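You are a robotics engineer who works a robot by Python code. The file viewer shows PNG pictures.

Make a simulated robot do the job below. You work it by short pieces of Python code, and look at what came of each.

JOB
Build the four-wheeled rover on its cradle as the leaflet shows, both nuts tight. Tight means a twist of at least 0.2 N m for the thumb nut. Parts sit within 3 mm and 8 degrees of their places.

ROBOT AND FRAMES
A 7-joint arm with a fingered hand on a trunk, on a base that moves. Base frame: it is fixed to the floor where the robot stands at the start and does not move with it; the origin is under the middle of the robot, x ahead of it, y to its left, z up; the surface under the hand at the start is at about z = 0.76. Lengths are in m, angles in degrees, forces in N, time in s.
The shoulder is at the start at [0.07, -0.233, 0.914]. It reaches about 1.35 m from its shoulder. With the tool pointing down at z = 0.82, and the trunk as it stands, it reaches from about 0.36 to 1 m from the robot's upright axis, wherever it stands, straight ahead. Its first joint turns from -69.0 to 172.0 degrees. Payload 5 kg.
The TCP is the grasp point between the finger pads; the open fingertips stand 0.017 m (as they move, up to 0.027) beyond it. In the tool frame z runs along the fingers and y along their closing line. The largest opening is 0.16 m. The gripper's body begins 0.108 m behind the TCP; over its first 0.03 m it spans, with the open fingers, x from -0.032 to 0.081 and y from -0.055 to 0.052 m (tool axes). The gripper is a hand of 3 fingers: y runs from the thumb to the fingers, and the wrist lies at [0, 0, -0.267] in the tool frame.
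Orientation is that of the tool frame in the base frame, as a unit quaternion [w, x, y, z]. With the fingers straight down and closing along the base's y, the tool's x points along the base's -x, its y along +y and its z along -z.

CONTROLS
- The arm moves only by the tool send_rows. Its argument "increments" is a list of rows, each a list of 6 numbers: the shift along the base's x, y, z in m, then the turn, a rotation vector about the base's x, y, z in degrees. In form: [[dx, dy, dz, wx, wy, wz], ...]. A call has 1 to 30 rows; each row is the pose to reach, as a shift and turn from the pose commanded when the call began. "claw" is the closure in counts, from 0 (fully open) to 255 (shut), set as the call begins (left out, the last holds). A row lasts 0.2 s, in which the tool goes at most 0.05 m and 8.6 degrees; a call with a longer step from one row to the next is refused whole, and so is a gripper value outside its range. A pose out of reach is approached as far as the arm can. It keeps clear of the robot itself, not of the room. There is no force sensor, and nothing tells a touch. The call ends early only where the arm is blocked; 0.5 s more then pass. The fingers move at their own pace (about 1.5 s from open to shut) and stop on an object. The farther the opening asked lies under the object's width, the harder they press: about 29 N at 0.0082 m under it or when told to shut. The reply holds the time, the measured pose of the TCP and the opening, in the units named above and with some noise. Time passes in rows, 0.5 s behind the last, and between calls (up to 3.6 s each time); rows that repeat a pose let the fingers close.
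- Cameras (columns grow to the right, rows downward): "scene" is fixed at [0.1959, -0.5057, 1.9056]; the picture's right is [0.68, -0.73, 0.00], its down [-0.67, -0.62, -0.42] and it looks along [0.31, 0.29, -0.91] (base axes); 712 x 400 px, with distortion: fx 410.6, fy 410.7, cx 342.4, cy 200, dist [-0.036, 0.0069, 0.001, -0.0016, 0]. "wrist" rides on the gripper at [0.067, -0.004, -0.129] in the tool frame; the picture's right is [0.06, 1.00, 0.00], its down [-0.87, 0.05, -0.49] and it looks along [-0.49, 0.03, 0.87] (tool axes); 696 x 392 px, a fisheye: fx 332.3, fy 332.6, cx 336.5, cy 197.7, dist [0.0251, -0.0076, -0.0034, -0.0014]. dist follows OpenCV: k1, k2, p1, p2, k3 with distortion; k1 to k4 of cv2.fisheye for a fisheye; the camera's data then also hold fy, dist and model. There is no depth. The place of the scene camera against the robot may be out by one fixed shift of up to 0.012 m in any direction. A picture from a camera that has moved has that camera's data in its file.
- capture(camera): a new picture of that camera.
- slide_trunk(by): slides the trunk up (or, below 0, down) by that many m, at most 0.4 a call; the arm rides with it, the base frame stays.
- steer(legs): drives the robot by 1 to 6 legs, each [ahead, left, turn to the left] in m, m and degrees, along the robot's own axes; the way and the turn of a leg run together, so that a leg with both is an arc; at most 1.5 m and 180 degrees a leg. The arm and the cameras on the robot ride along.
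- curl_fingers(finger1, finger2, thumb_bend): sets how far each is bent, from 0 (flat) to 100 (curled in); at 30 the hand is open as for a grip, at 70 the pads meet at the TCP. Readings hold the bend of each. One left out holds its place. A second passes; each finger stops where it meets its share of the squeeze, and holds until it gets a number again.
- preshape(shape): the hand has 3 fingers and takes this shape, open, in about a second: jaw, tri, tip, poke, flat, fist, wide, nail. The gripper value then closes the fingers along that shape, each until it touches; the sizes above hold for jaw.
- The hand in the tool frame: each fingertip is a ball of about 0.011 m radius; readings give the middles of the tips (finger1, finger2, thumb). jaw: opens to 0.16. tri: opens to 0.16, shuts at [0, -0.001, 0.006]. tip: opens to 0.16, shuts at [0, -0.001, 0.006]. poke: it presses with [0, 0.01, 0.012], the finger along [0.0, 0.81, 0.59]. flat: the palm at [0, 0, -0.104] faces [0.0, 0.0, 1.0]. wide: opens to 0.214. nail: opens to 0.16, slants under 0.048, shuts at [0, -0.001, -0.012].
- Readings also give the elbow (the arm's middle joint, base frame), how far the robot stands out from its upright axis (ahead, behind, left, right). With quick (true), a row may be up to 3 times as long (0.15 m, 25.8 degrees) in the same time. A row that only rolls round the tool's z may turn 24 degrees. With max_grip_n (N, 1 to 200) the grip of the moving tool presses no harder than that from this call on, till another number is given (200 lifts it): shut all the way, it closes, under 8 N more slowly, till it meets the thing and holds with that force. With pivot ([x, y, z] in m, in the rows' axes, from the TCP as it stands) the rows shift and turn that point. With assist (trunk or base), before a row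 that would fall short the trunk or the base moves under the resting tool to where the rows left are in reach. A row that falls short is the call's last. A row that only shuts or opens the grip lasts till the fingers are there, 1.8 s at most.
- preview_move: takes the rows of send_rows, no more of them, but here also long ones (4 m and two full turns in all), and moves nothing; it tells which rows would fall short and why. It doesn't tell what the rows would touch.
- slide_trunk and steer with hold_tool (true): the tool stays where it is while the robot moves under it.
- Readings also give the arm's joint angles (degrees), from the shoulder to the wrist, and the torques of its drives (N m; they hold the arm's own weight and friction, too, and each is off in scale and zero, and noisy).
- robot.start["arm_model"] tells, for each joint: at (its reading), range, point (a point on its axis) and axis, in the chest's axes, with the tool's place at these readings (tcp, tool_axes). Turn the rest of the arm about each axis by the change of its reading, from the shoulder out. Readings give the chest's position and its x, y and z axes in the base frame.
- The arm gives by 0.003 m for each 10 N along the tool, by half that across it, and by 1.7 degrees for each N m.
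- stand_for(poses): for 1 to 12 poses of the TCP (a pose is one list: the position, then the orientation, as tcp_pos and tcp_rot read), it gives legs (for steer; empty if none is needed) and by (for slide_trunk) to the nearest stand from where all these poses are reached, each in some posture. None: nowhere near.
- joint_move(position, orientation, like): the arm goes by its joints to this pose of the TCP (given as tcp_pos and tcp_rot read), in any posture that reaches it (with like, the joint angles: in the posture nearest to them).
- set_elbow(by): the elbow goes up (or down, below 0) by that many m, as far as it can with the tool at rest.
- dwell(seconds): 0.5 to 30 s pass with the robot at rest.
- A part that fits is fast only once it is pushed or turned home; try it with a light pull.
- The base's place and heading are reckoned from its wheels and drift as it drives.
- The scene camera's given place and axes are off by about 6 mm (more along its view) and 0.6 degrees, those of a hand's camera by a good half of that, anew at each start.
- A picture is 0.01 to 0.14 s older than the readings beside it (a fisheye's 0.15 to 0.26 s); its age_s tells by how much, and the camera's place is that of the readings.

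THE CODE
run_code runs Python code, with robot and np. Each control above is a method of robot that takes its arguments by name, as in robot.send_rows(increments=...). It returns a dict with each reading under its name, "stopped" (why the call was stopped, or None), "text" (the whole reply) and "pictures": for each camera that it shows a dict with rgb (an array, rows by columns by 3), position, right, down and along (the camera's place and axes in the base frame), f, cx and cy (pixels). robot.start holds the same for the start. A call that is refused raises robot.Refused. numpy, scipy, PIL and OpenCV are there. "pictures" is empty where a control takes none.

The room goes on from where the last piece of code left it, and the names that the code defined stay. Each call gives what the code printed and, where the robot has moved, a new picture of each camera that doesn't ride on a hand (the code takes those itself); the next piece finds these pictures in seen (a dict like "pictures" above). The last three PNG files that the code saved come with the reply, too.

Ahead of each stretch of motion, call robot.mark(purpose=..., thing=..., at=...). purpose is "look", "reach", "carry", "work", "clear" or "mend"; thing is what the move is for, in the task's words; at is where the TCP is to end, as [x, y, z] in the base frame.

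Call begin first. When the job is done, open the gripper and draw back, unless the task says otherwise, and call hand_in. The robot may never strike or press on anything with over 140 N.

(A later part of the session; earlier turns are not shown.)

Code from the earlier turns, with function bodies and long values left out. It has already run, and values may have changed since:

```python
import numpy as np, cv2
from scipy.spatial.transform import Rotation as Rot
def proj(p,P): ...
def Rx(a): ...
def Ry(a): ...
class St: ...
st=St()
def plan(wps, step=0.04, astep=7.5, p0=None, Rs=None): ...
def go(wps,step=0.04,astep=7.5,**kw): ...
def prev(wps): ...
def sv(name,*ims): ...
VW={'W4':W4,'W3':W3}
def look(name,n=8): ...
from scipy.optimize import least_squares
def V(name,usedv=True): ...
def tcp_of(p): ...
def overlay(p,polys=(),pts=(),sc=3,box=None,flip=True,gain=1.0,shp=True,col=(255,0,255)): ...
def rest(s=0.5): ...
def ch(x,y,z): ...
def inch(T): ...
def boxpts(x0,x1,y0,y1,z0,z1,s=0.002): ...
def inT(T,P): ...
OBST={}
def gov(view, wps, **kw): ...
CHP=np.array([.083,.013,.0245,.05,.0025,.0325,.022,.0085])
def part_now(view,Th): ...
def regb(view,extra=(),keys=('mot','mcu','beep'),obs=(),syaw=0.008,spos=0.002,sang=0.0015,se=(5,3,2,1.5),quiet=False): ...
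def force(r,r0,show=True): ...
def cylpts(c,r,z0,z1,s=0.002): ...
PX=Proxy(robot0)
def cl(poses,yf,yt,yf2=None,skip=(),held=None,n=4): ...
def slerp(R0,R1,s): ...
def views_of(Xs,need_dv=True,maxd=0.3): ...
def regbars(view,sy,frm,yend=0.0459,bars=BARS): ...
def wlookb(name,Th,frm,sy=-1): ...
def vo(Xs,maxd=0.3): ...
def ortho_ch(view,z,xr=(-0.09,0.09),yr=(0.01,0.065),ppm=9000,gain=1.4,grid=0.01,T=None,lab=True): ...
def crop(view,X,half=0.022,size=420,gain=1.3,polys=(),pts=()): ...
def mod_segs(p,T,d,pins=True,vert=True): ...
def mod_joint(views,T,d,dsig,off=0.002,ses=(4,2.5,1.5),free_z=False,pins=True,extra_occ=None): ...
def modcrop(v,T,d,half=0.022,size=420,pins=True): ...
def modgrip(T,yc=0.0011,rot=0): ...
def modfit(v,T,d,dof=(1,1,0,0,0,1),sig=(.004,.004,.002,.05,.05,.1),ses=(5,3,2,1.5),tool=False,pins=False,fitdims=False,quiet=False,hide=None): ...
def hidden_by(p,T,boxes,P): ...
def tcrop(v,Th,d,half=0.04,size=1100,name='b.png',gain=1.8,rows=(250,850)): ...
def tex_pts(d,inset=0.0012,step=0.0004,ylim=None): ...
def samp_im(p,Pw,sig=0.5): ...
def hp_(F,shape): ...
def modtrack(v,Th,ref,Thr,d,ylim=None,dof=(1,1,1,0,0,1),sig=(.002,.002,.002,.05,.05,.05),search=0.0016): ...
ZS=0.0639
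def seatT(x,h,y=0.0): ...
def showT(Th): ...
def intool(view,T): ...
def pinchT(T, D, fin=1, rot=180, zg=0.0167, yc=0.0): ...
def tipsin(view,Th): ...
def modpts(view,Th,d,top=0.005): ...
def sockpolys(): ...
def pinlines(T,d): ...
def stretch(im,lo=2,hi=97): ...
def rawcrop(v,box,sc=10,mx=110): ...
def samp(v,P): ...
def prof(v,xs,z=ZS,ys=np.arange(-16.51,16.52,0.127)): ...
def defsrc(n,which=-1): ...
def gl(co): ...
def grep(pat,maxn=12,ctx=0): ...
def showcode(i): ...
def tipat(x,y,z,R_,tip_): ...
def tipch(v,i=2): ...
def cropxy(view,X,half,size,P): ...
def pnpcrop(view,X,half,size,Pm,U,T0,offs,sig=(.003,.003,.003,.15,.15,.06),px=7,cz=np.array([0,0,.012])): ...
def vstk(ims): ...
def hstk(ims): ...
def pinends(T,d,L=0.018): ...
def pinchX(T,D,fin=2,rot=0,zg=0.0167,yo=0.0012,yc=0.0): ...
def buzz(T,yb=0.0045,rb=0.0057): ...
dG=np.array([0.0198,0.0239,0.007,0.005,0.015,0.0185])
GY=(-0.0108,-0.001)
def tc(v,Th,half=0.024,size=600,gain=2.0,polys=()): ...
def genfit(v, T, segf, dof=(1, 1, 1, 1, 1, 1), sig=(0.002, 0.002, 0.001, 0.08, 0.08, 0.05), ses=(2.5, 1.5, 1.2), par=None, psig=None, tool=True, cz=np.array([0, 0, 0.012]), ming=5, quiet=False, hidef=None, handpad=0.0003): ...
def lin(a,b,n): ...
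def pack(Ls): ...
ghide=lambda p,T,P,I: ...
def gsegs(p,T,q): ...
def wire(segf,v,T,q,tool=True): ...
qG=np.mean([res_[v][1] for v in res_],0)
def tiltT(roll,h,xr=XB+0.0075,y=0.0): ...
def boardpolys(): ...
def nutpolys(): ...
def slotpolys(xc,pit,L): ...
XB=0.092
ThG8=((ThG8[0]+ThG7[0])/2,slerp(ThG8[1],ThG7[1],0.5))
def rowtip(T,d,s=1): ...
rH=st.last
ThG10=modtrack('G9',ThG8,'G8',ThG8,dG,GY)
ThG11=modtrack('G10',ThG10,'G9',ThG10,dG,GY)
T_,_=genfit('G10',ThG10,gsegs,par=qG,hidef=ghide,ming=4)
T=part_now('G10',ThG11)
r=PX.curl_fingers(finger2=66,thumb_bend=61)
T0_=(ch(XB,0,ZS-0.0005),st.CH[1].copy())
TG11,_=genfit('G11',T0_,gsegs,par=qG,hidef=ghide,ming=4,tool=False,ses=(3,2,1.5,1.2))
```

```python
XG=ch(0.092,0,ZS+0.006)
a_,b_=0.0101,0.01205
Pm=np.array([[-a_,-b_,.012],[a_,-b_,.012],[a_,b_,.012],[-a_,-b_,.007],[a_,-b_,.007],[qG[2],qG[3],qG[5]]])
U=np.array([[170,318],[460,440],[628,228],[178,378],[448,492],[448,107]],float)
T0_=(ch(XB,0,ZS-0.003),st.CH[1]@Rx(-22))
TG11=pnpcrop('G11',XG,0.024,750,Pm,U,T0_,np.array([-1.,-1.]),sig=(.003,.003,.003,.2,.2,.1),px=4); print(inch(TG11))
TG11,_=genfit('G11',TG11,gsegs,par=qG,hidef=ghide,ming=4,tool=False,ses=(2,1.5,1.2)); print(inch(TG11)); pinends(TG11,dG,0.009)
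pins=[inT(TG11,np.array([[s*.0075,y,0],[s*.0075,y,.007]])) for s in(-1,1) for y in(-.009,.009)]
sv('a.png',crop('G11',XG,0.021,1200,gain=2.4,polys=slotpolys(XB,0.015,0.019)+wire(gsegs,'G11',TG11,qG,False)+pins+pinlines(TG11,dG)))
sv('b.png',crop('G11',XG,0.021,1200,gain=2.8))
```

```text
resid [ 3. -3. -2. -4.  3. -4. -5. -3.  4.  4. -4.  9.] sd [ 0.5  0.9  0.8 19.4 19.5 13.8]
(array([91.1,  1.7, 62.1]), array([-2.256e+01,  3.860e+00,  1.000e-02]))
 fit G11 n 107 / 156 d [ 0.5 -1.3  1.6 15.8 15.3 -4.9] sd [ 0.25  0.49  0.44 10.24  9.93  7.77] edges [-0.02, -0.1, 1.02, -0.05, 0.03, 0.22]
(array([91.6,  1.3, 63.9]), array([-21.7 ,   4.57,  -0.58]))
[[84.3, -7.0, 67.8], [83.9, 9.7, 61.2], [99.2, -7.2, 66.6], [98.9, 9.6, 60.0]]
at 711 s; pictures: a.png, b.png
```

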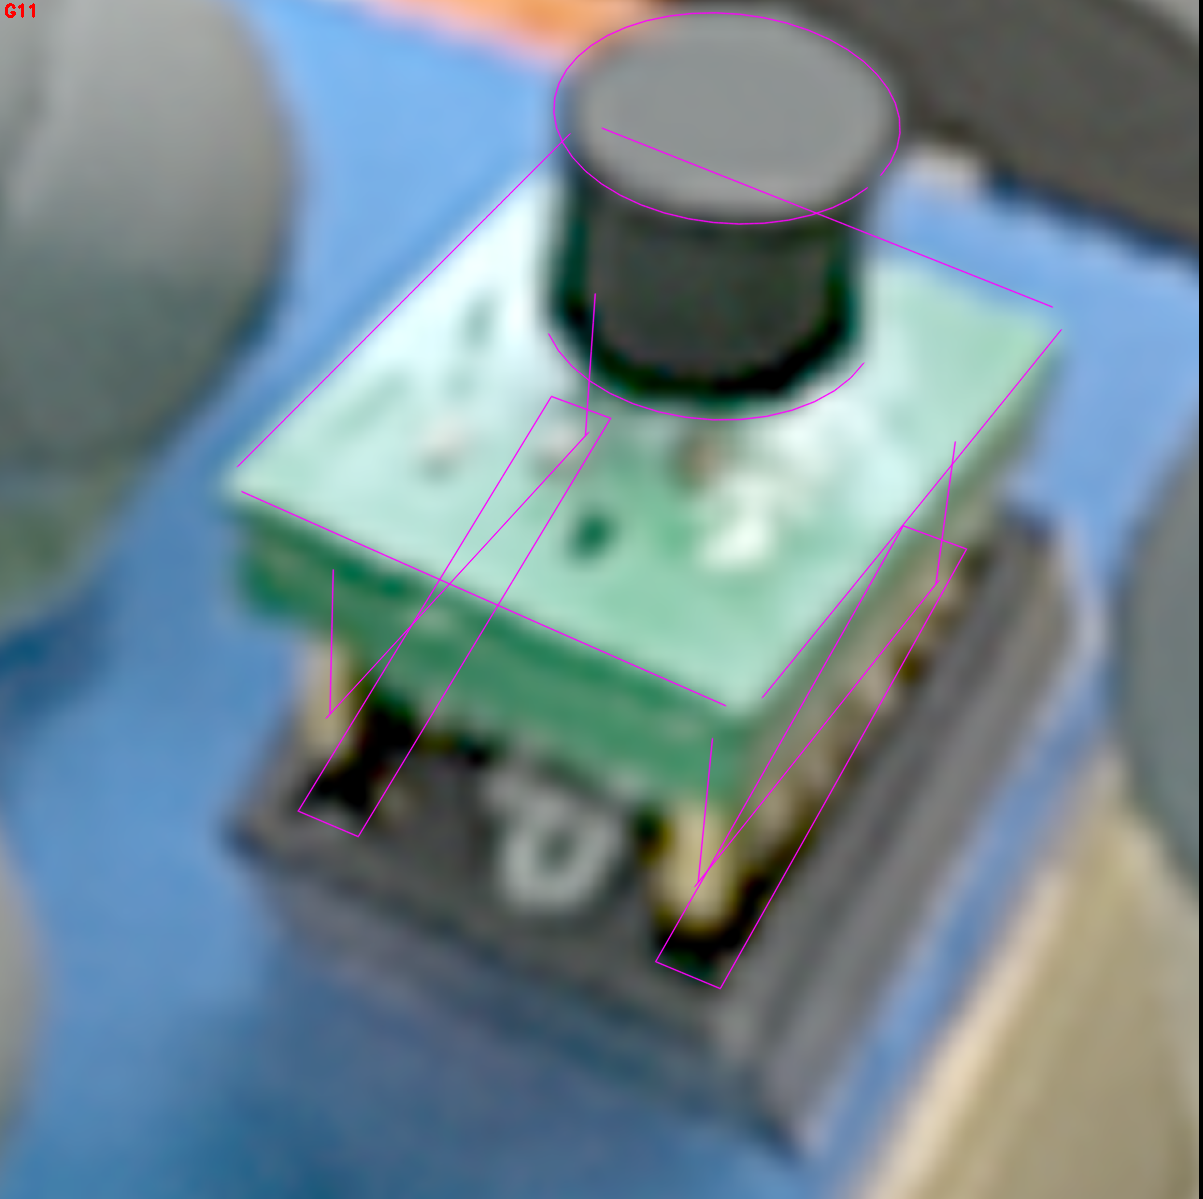

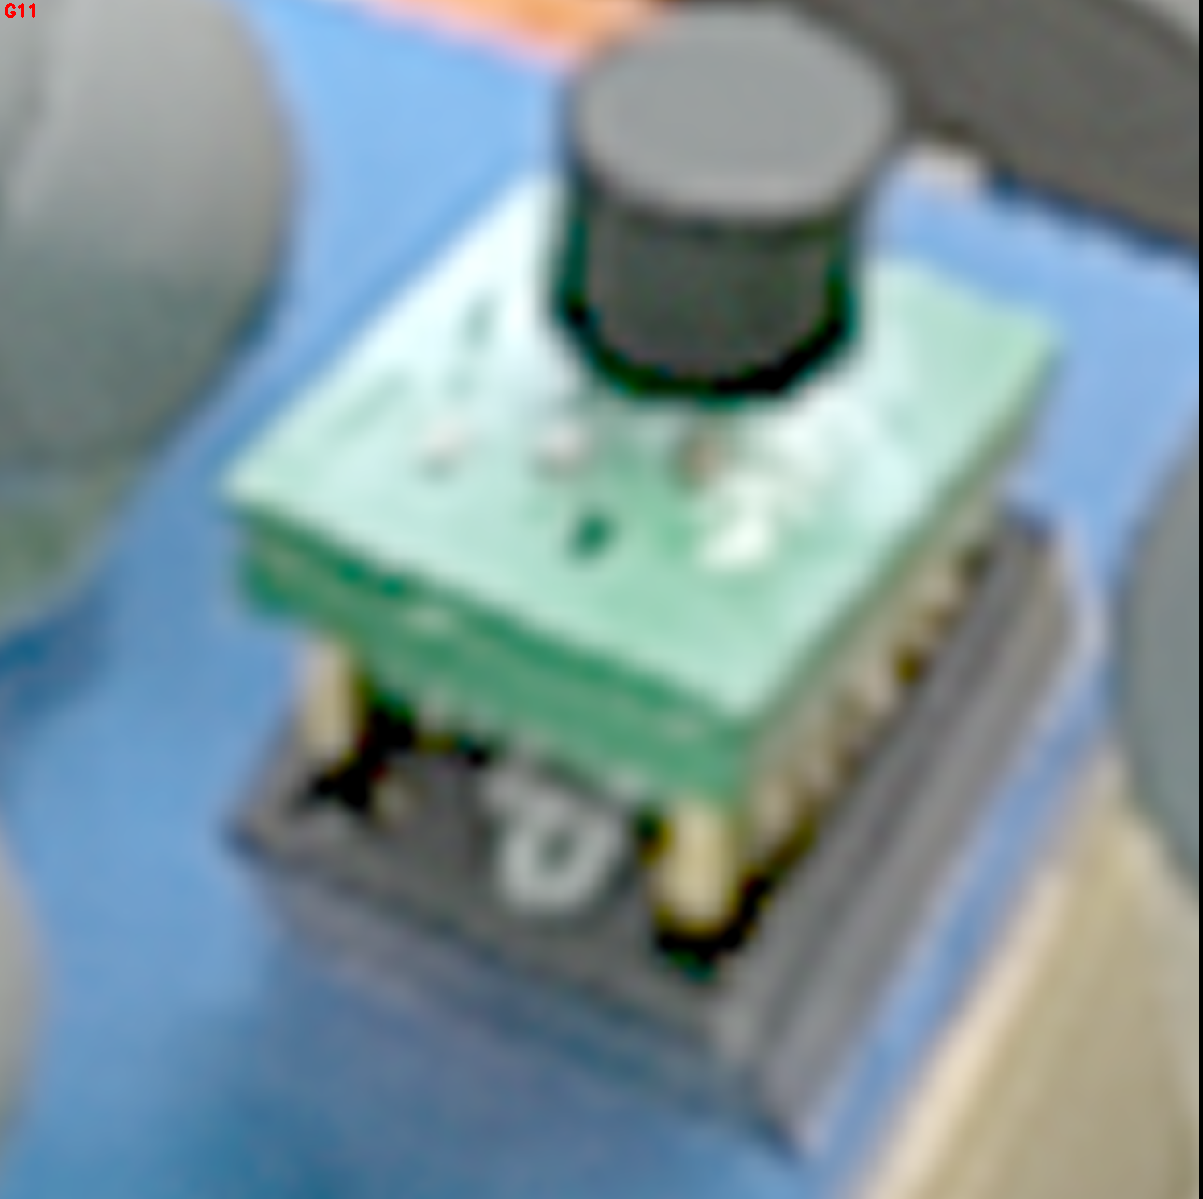

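```python
TG11=pnpcrop('G11',XG,0.024,750,Pm,U,T0_,np.array([-1.,-1.]),sig=(.003,.003,.003,.2,.2,.1),px=4)
TG11=(TG11[0]+st.CH[1]@[0.0002,-0.0001,0.0005],TG11[1])
def greenpts(T):
    return inT(T,np.r_[boxpts(-.01,.01,-.012,.012,.007,.012,.002),cylpts((qG[2],qG[3]),.0059,.012,.0206)])
OBST['green']=greenpts(TG11)
t11,R11=tcp_of(V('G11')); thG=np.array(VW['G11']['rd']['fingertips'][2])
RG=st.CH[1]@Ry(-10)@st.CH[1].T@R11
print(inch((t11+R11@thG,R11)),inch((t11,RG)))
wps=[(t11+st.CH[1]@[0.002,0,0.012],None,0.012),(tipat(114,13,97,slerp(R11,RG,0.5),thG),slerp(R11,RG,0.5),0.018),(tipat(100,17,99,RG,thG),RG,0.016),(tipat(92.4,17,96.5,RG,thG),RG,0.01)]
c_=cl(plan([(w_[0],w_[1],0.002) for w_ in wps],p0=t11,Rs=R11),0.0236,0.0295,yf2=0.019,n=4); print(c_)
if c_[0][1]>0.5 and 'every row is in reach' in prev(wps):
    PX.mark(purpose='work',thing='green beeper module, levelled and pressed home with the thumb',at=tipat(92,4,86,RG,thG).tolist())
    gov('G11',wps); rest(); look('G12',n=12); rP=st.last
    regb('G12',[OBST['green']],keys=('beep',),x0=st.rx['G11']); tipch('G12')
    sv('a.png',hstk([crop('G12',XG+[0,0,0.006],0.028,750,gain=2.4,polys=pp) for pp in((),sockpolys()+wire(gsegs,'G12',TG11,qG,False))]))
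```

```text
resid [ 3. -3. -2. -4.  3. -4. -5. -3.  4.  4. -4.  9.] sd [ 0.5  0.9  0.8 19.4 19.5 13.8]
(array([119.4,   7.6,  72. ]), array([168.13,   3.66, -65.12])) (array([94.5, -4.8, 83.2]), array([177.19,  -0.58, -64.87]))
[('nutF', 3.1, 'f2tip'), ('green', 3.1, 'f2tip'), ('sock', 7.9, 'thtip'), ('studs', 9.8, 'f2tip')]
every row is in reach
fingertips at the last pose, as now bent (base frame): [[0.411, -0.048, 0.897], [0.396, -0.021, 0.898], [0.444, -0.003, 0.897]]
t 712.5 tcp [0.4172, -0.0168, 0.9067] err mm [ 2.1  1.  -1. ] deg [-0.1 -0.   0.2] gap 0.0418 stopped None
 regb G12 n 129 / 146 med 0.27 dv [-0.4 -0.7 -2.1] [ 0.15 -0.25  0.    0.23]
  tip 2 in chassis [92.5 17.7 97.9] [0.0, -0.0295, 0.0052]
at 713 s; pictures: scene, a.png
```

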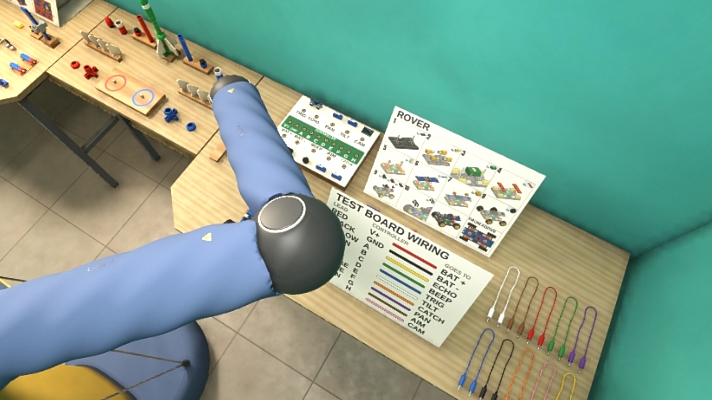

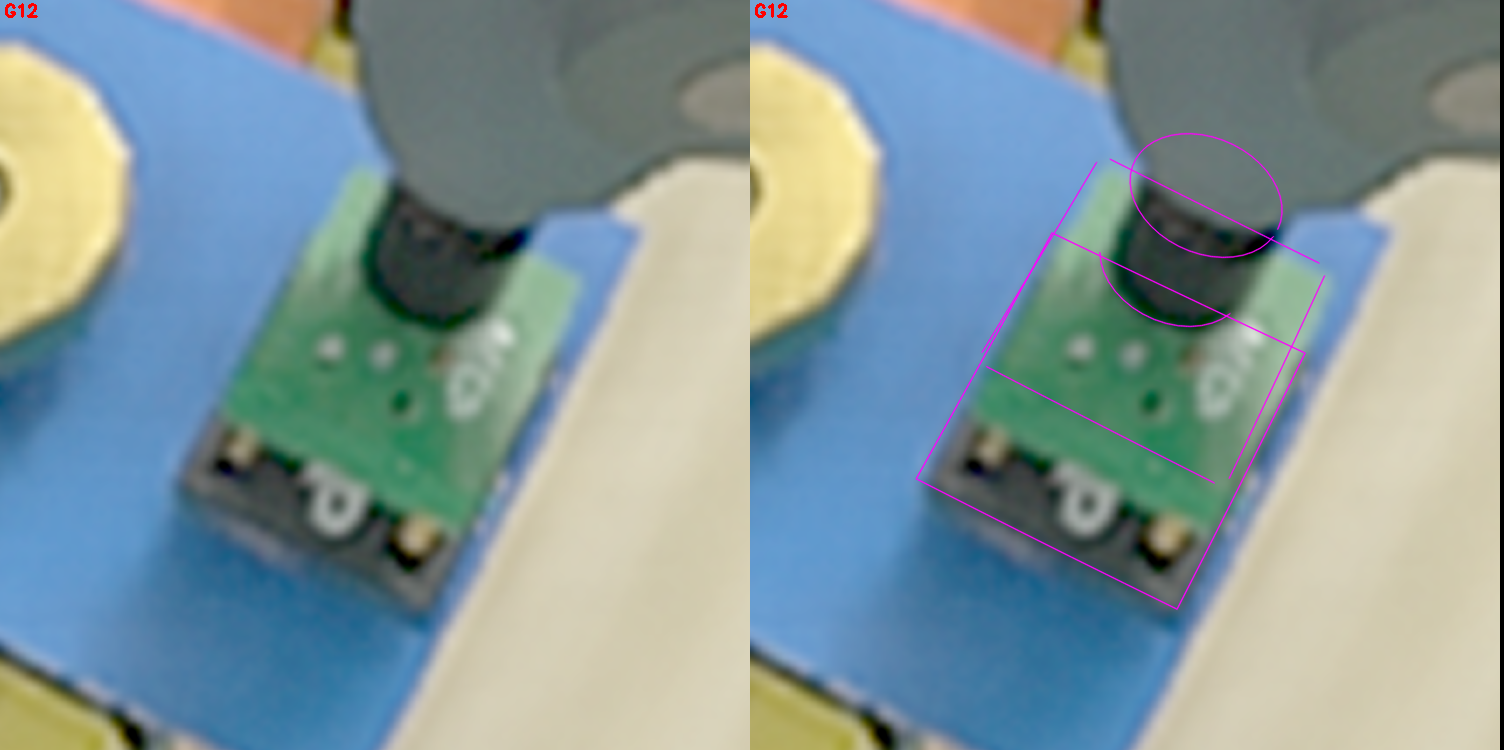

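```python
t12,R12=tcp_of(V('G12'))
gov('G12',[(tipat(92.6,14.5,93,R12,thG),None,0.003),(tipat(92.4,11,91.8,R12,thG),None,0.0019),(tipat(92.1,8.5,91.5,R12,thG),None,0.0014)]); rest(); look('G13',n=12); force(st.last,rP)
regb('G13',[OBST['green']],keys=('beep',),x0=st.rx['G12']); tipch('G13')
TGs=seatT(XB,-0.007)
sv('a.png',hstk([crop('G13',XG+[0,0,0.003],0.024,750,gain=2.4,polys=pp) for pp in((),sockpolys()+wire(gsegs,'G13',TGs,qG,False)[:4])]))
```

```text
t 714.7 tcp [0.4192, -0.0265, 0.8999] err mm [ 2.4  0.5 -1.4] deg [ 0.1 -0.1  0.3] gap 0.0424 stopped None
  F(chassis axes) [-1.7 -3.7 -4. ] resid [ 0.37  0.46 -0.12  0.51  0.03 -0.08  0.07]
 regb G13 n 96 / 112 med 0.2 dv [-1.1 -0.3 -2.6] [ 0.15 -0.25  0.01  0.38]
  tip 2 in chassis [93.5  9.  90.6] [0.0003, -0.0301, 0.0059]
at 715 s; pictures: scene, a.png
```

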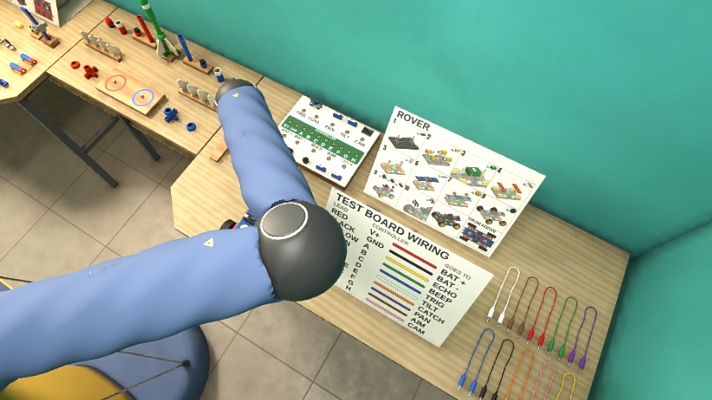

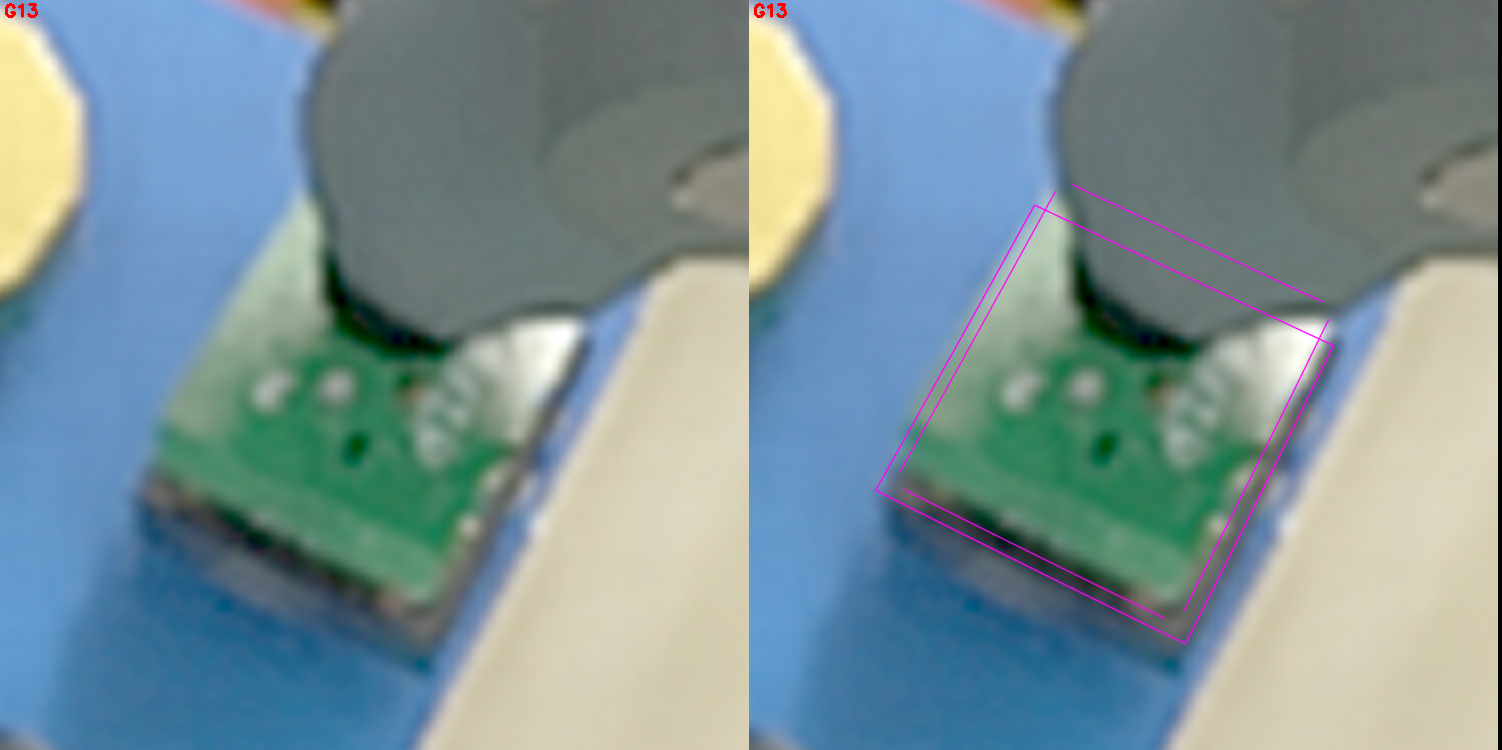

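```python
Pm2=np.array([[-a_,-b_,.012],[a_,-b_,.012],[-a_,-b_,.007],[a_,-b_,.007]])
def gsegs2(p,T,q):
    W_,L_=q[:2]; a,b=W_/2,L_/2; z=0.012
    return pack([lin((-a,-b,z),(a,-b,z),22),lin((a,-b,z),(a,b,z),26),lin((-a,b,z),(-a,-b,z),26),lin((-a,-b,.007),(a,-b,.007),22)])
# small parts on the module's top, from the level views
def partpts(v,T,half,size,X,U,z=0.0125):
    out=[]
    for u in U:
        s=least_squares(lambda y:(cropxy(v,X,half,size,inT(T,np.array([[y[0],y[1],z]])))[0]-1-np.array(u)),[0,0],x_scale=.001); out.append([s.x[0],s.x[1],z])
    return np.array(out)
T8_=part_now('G8',ThG8)
GP=partpts('G8',T8_,0.024,1200,ch(0.092,-0.003,ZS+0.004),[(452,487),(556,490),(582,600),(680,490)]); print(np.round(GP*1000,1))
U=np.array([[163,425],[437,566],[150,460],[428,602],[272,390],[338,387],[353,447],[412,392],[305,190]],float)
Pm3=np.r_[Pm2,GP,[[-a_,b_,.012]]]
TG13=pnpcrop('G13',XG+[0,0,0.003],0.024,750,Pm3,U,(ch(XB,0,ZS-0.004),st.CH[1]@Rx(-8)),np.array([-1.,-1.]),sig=(.002,.002,.003,.2,.1,.06),px=4); print(inch(TG13)); pinends(TG13,dG,0.009)
sv('a.png',crop('G13',XG+[0,0,0.003],0.022,1000,gain=2.4,polys=slotpolys(XB,0.015,0.019)+wire(gsegs2,'G13',TG13,qG,False)+wire(gsegs,'G13',TG13,qG,False)[4:]))
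```

```text
part in chassis (array([92. ,  0.3, 67.7]), array([-0.1 , 14.07, -0.06]))
[[-4.7 -6.4 12.5]
 [-1.3 -4.6 12.5]
 [ 1.7 -8.  12.5]
 [ 2.8 -2.4 12.5]]
 resid [ -3.  -7.  10.  -9.  -3.   4.   0.  -1.   2.   1.  -5.   8.   1.   4.
 -10.   7.   7.  -7.] sd [ 0.2  0.7  1.3 22.2 24.2 11. ]
(array([91.3, -1.6, 56.8]), array([-20.54,  -0.11,   0.17]))
[[83.8, -10.0, 59.9], [83.8, 6.8, 53.6], [98.8, -10.0, 59.9], [98.8, 6.9, 53.6]]
at 715 s; pictures: a.png
```

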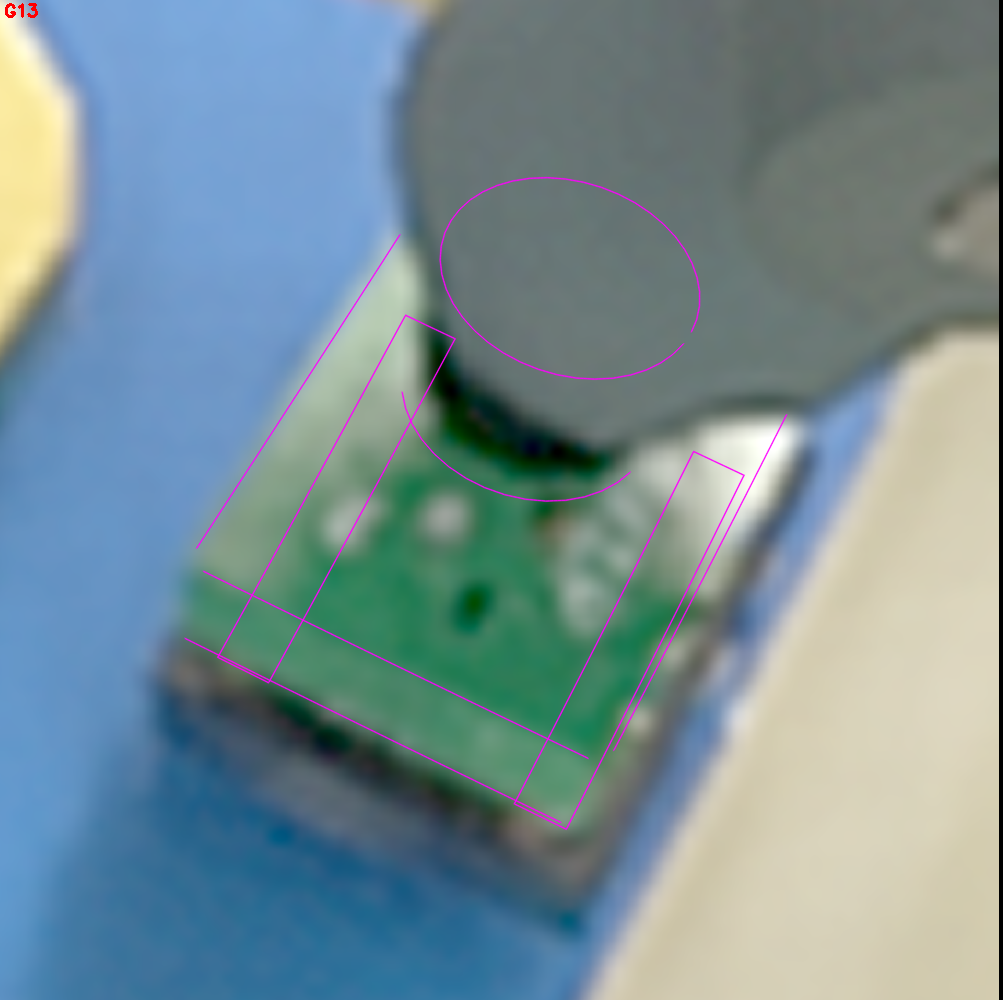

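```python
go([(st.p+st.CH[1]@[-0.0009,-0.003,-0.0012],None,0.0012),(st.p+st.CH[1]@[-0.0014,-0.0042,-0.004],None,0.0012)]); rest(); look('G14',n=12); force(st.last,rP)
regb('G14',[OBST['green']],keys=('beep',),x0=st.rx['G13']); tipch('G14')
def gp_(v,T): return proj(V(v),inT(T,GP))
sv('a.png',hstk([crop(v,XG+[0,0,0.003],0.024,750,gain=2.4,polys=wire(gsegs2,v,TGs,qG,False),pts=gp_(v,TGs)) for v in('G13','G14')]))
sv('b.png',overlay(V('G14'),sockpolys()+nutpolys()+boardpolys(),sc=2,gain=1.2))
```

```text
t 716.7 tcp [0.4205, -0.027, 0.9018] err mm [4.2 4.4 4.5] deg [ 0.7 -0.7  0.6] gap 0.0418 stopped None
  F(chassis axes) [ -2.  -10.  -10.5] resid [ 0.1   0.23 -0.01  0.28  0.01 -0.04  0.2 ]
 regb G14 n 90 / 110 med 0.24 dv [-0.6  1.3 -2.7] [ 0.16 -0.25  0.01  0.57]
  tip 2 in chassis [94.1  8.6 90.5] [0.0003, -0.0301, 0.0059]
at 717 s; pictures: scene, a.png, b.png
```

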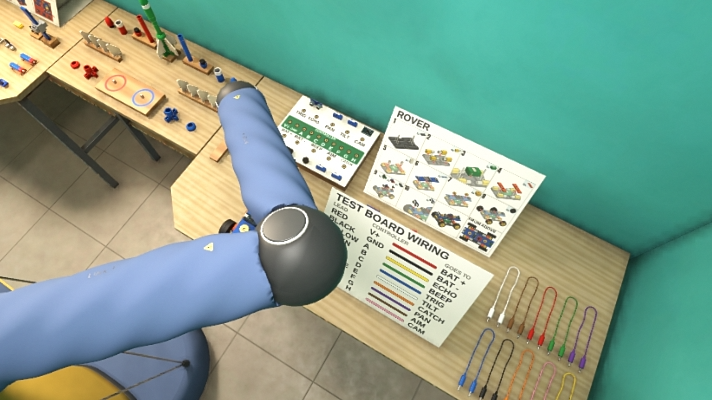

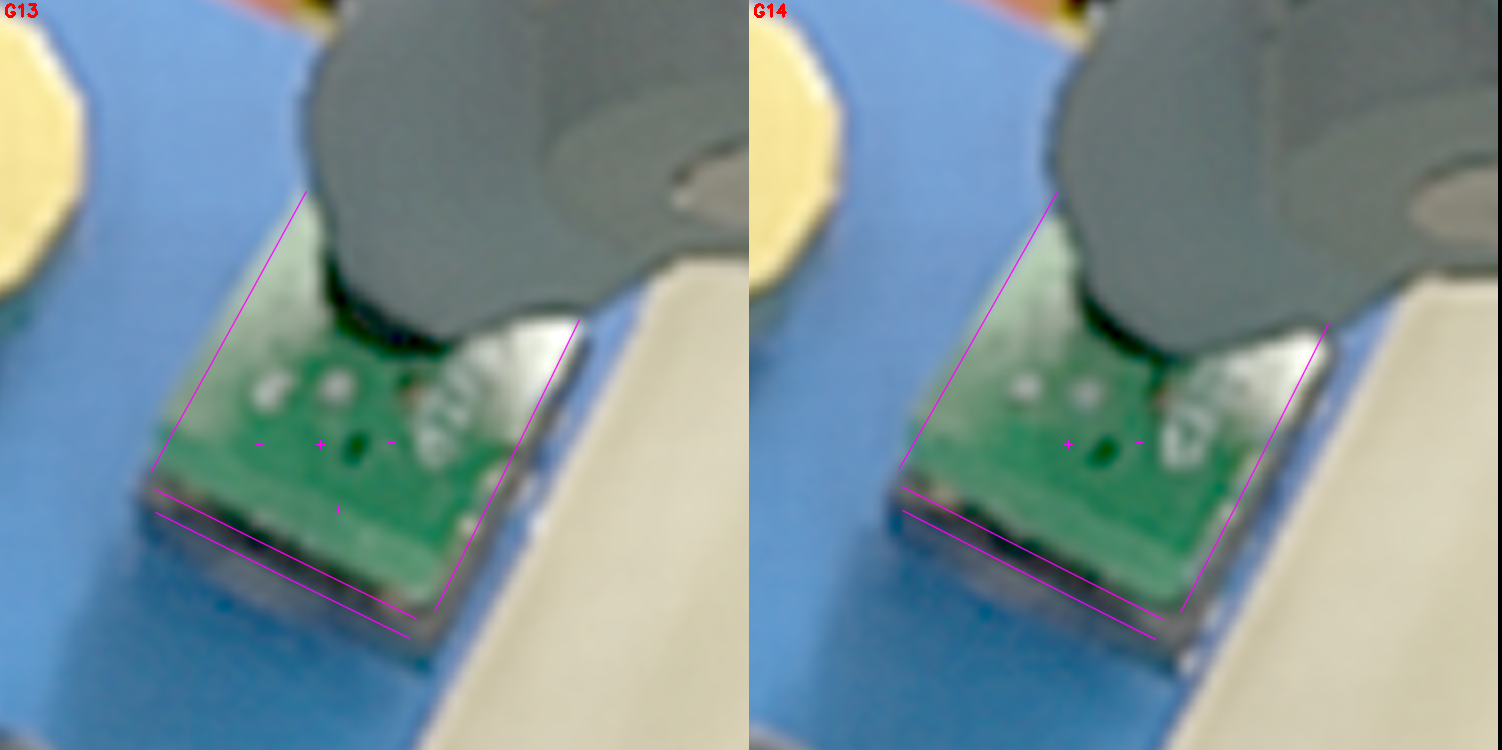

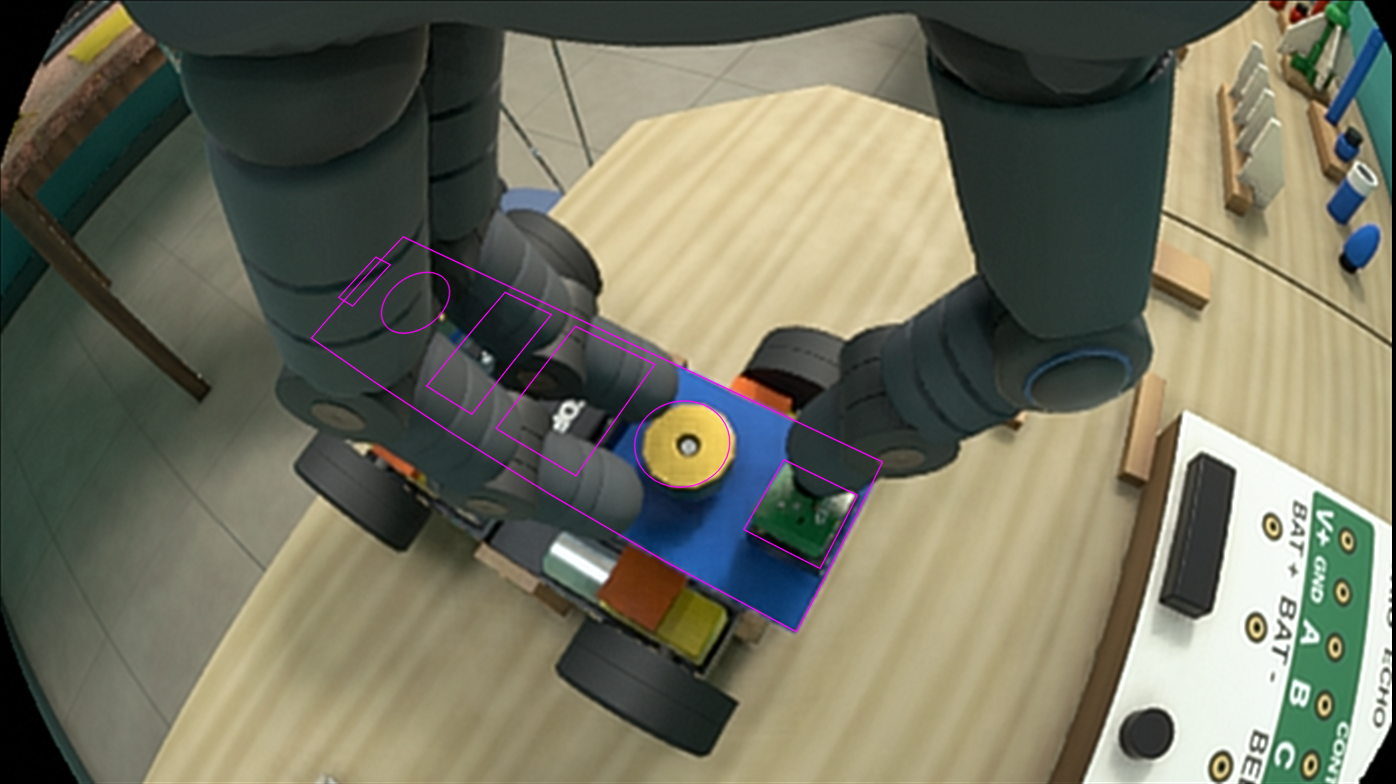

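```python
go([(st.p+st.CH[1]@[0.0012,0.0026,0.0046],None,0.0018)]); rest(); look('G15',n=12); force(st.last,rP)
regb('G15',[OBST['green']],keys=('beep',),x0=st.rx['G13']); tipch('G15')
sv('a.png',hstk([crop(v,XG+[0,0,0.001],0.021,750,gain=2.6,polys=slotpolys(XB,0.015,0.019)[:0]) for v in('G14','G15')]))
```

```text
t 718.3 tcp [0.4193, -0.0281, 0.9019] err mm [2.4 0.5 0. ] deg [ 0.3 -0.2  0.4] gap 0.0426 stopped None
  F(chassis axes) [-1.1 -3.6 -3.9] resid [ 0.28 -0.42 -0.19  0.02 -0.01 -0.01  0.11]
 regb G15 n 101 / 114 med 0.17 dv [ 0.2 -0.7 -3.4] [ 0.15 -0.26  0.02  0.62]
  tip 2 in chassis [94.5  8.9 91.7] [0.0003, -0.0314, 0.0056]
at 719 s; pictures: scene, a.png
```

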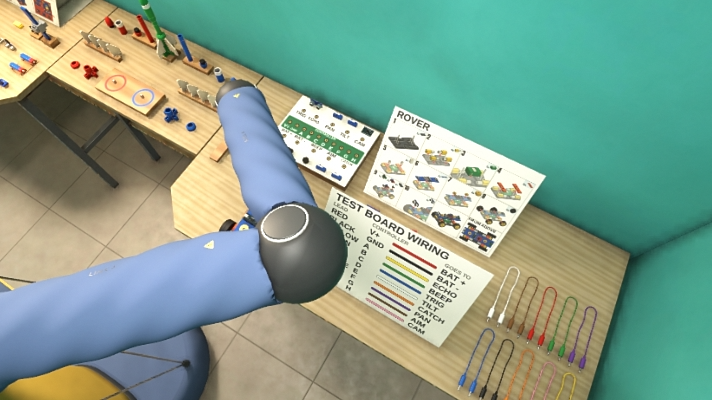

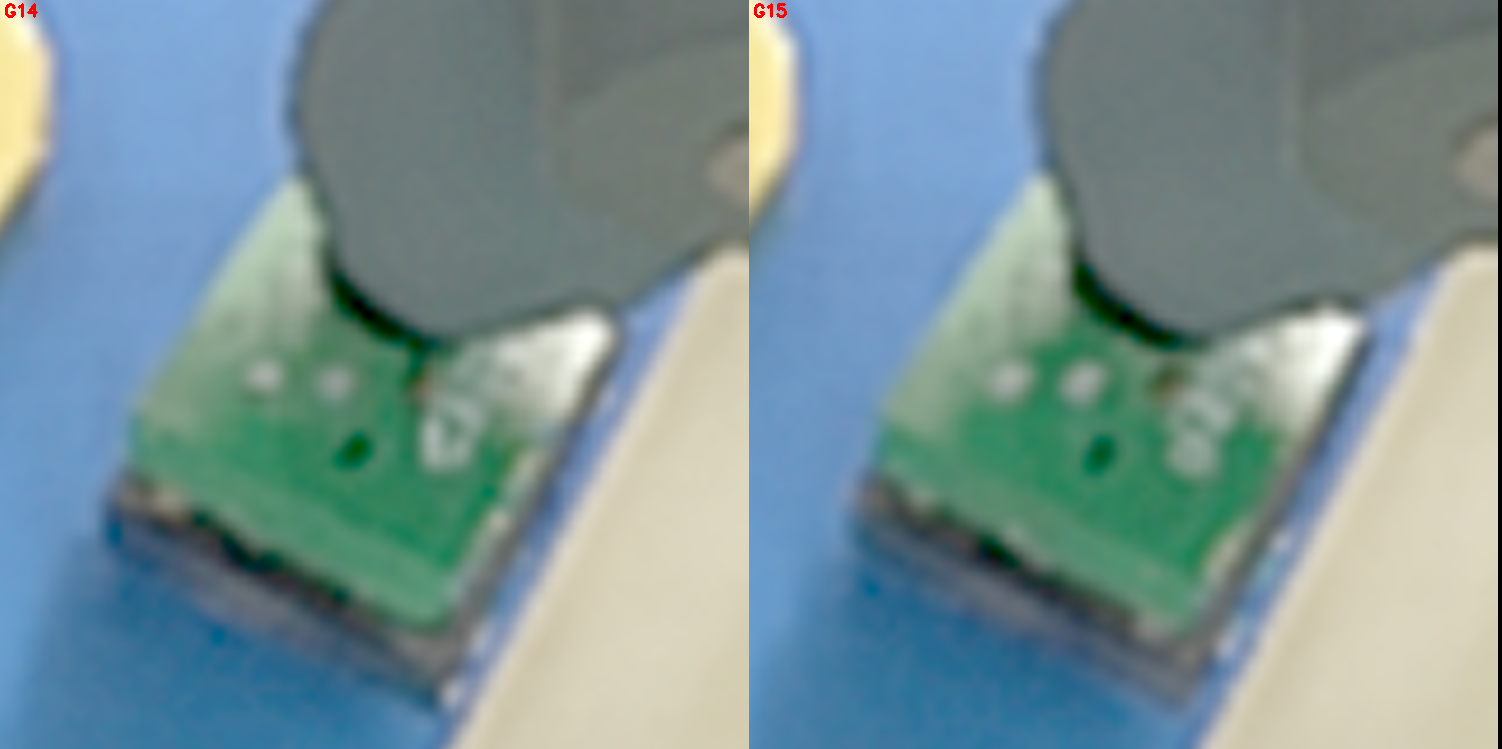

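```python
go([(st.p+st.CH[1]@[-0.0003,-0.0006,0.0016],None,0.001),(st.p+st.CH[1]@[-0.0006,-0.002,0.0026],None,0.001)]); rest(); look('G16',n=12); force(st.last,rP)
regb('G16',[OBST['green']],keys=('beep',),x0=st.rx['G13']); tipch('G16')
sv('a.png',hstk([crop(v,XG+[0,0,0.001],0.021,750,gain=2.6) for v in('G15','G16')]))
```

```text
t 720.1 tcp [0.419, -0.0297, 0.9043] err mm [ 2.2  0.9 -0.2] deg [ 0.1 -0.   0.3] gap 0.0428 stopped None
  F(chassis axes) [-1.3 -2.6 -1.8] resid [ 0.43 -0.58 -0.28  0.19 -0.01 -0.04  0.09]
 regb G16 n 95 / 111 med 0.22 dv [-0.5 -0.3 -2.7] [ 0.15 -0.25  0.02  0.7 ]
  tip 2 in chassis [94.   6.8 94.2] [0.0003, -0.0314, 0.0056]
at 721 s; pictures: scene, a.png
```

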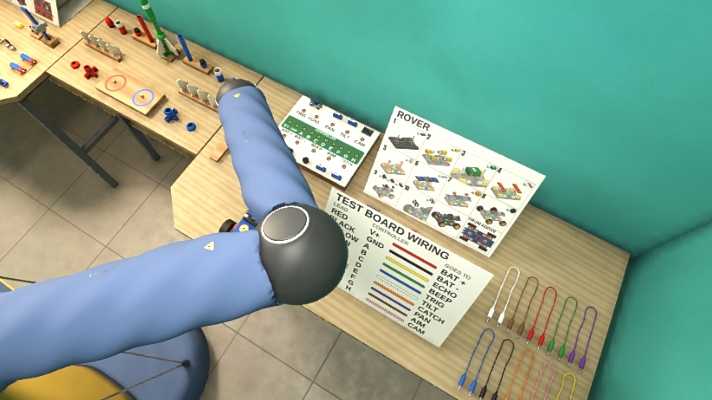

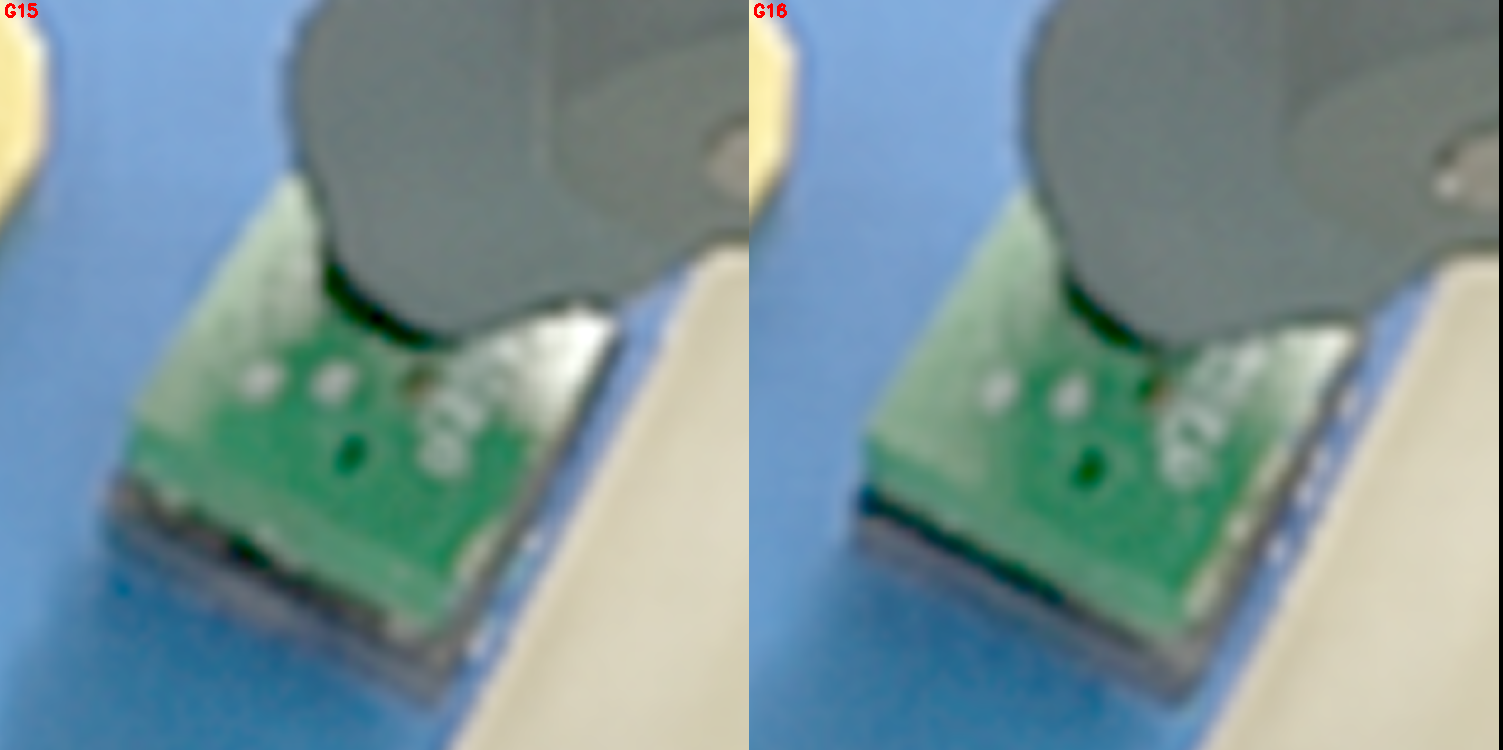

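```python
def fitG(v,U,Pm_,z0,half=0.021,size=750,X=None,ysd=0.0008,zsd=0.0007,px=4,th0=-8):
    X=XG+[0,0,0.001] if X is None else X
    def TT(e): return (ch(XB+e[0],e[1],z0+e[2]),st.CH[1]@Rx(th0)@Rot.from_rotvec(e[3:]).as_matrix())
    sg=np.array([.0006,ysd,zsd,.2,.08,.04])
    def res(e): return np.r_[((cropxy(v,X,half,size,inT(TT(e),Pm_))-1-U)/px).ravel(),e/sg]
    s=least_squares(res,np.zeros(6),x_scale=sg); print(' resid',np.round(s.fun[:-6]*px),'sd',np.round(np.sqrt(np.diag(np.linalg.inv(s.jac.T@s.jac)))*1000,1)); T=TT(s.x); print(inch(T)); pinends(T,dG,0.009); return T
U=np.array([[866,438],[1183,600],[863,478],[1176,634],[998,392],[1071,398],[1087,468],[1157,388]],float)-[749,0]
TG16=fitG('G16',U,np.r_[Pm2,GP],0.0622)
U=np.array([[882,425],[1193,585],[876,465],[1183,632],[1010,378],[1082,382],[1098,454],[1167,383]],float)-[749,0]
TG15=fitG('G15',U,np.r_[Pm2,GP],0.0603)
sv('a.png',hstk([crop(v,XG+[0,0,0.001],0.021,750,gain=2.6,polys=wire(gsegs2,v,T_,qG,False)+wire(gsegs,v,T_,qG,False)[4:],pts=gp_(v,T_)) for v,T_ in(('G15',TG15),('G16',TG16))]))
```

```text
resid [-7. -3.  7.  2. -1. -5.  8.  3. -1.  1. -3. -4. -0.  0. -4.  6.] sd [ 0.4  0.5  0.6 33.  24.3 13. ]
(array([92.6,  0. , 61.4]), array([-4.22, -4.54, -1.87]))
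[[84.7, -8.7, 61.5], [85.4, 9.2, 60.2], [99.7, -9.2, 62.7], [100.4, 8.8, 61.4]]
 resid [-9. -7.  6.  3. -3. -4.  7. -4.  0.  3. -1.  3.  1.  2. -3.  3.] sd [ 0.4  0.5  0.6 33.1 24.  13.4]
(array([92.8,  0.4, 59.7]), array([-8.56, -4.57, -2.55]))
[[84.8, -8.2, 60.4], [85.8, 9.6, 57.8], [99.8, -8.8, 61.6], [100.8, 8.9, 59.0]]
at 721 s; pictures: a.png
```

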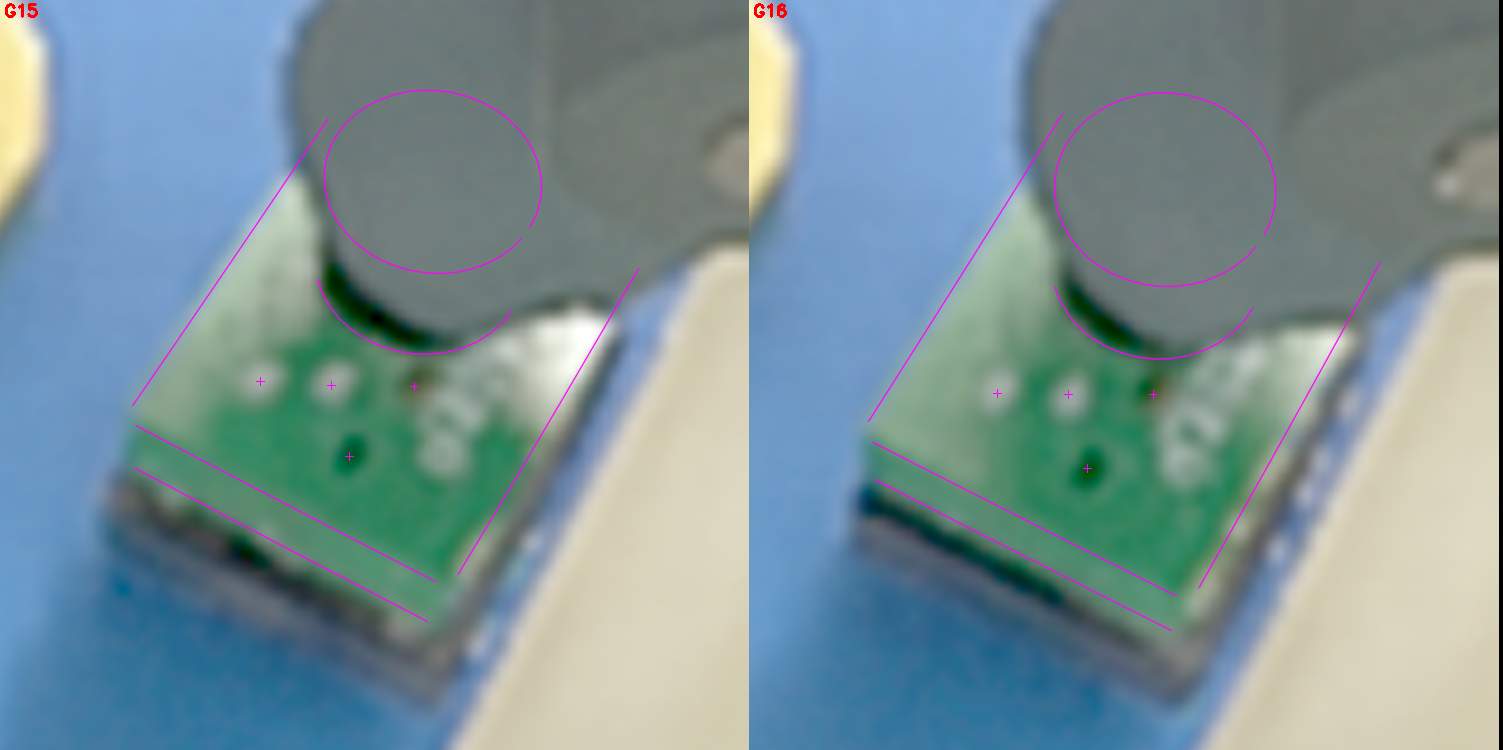

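```python
go([(st.p+st.CH[1]@[0.0008,-0.0034,0.0002],None,0.0012)]); rest(); look('G17',n=12); force(st.last,rP)
regb('G17',[OBST['green']],keys=('beep',),x0=st.rx['G13']); tipch('G17')
Tl=seatT(XB,-0.002)
sv('a.png',hstk([crop('G17',XG+[0,0,0.001],0.021,750,gain=2.6),crop('G17',XG+[0,0,0.001],0.021,750,gain=2.6,polys=wire(gsegs2,'G17',Tl,qG,False),pts=gp_('G17',Tl))]))
```

```text
t 721.3 tcp [0.4198, -0.0333, 0.9061] err mm [1.5 0.5 1.4] deg [ 0.3 -0.2  0.3] gap 0.042 stopped None
  F(chassis axes) [-0.7 -4.5 -5.5] resid [ 0.48  0.15 -0.23  0.37  0.02 -0.05  0.11]
 regb G17 n 87 / 109 med 0.16 dv [-1.   1.7 -2.9] [ 0.16 -0.25  0.01  0.73]
  tip 2 in chassis [94.9  4.3 95.4] [0.0003, -0.0314, 0.0056]
at 722 s; pictures: scene, a.png
```

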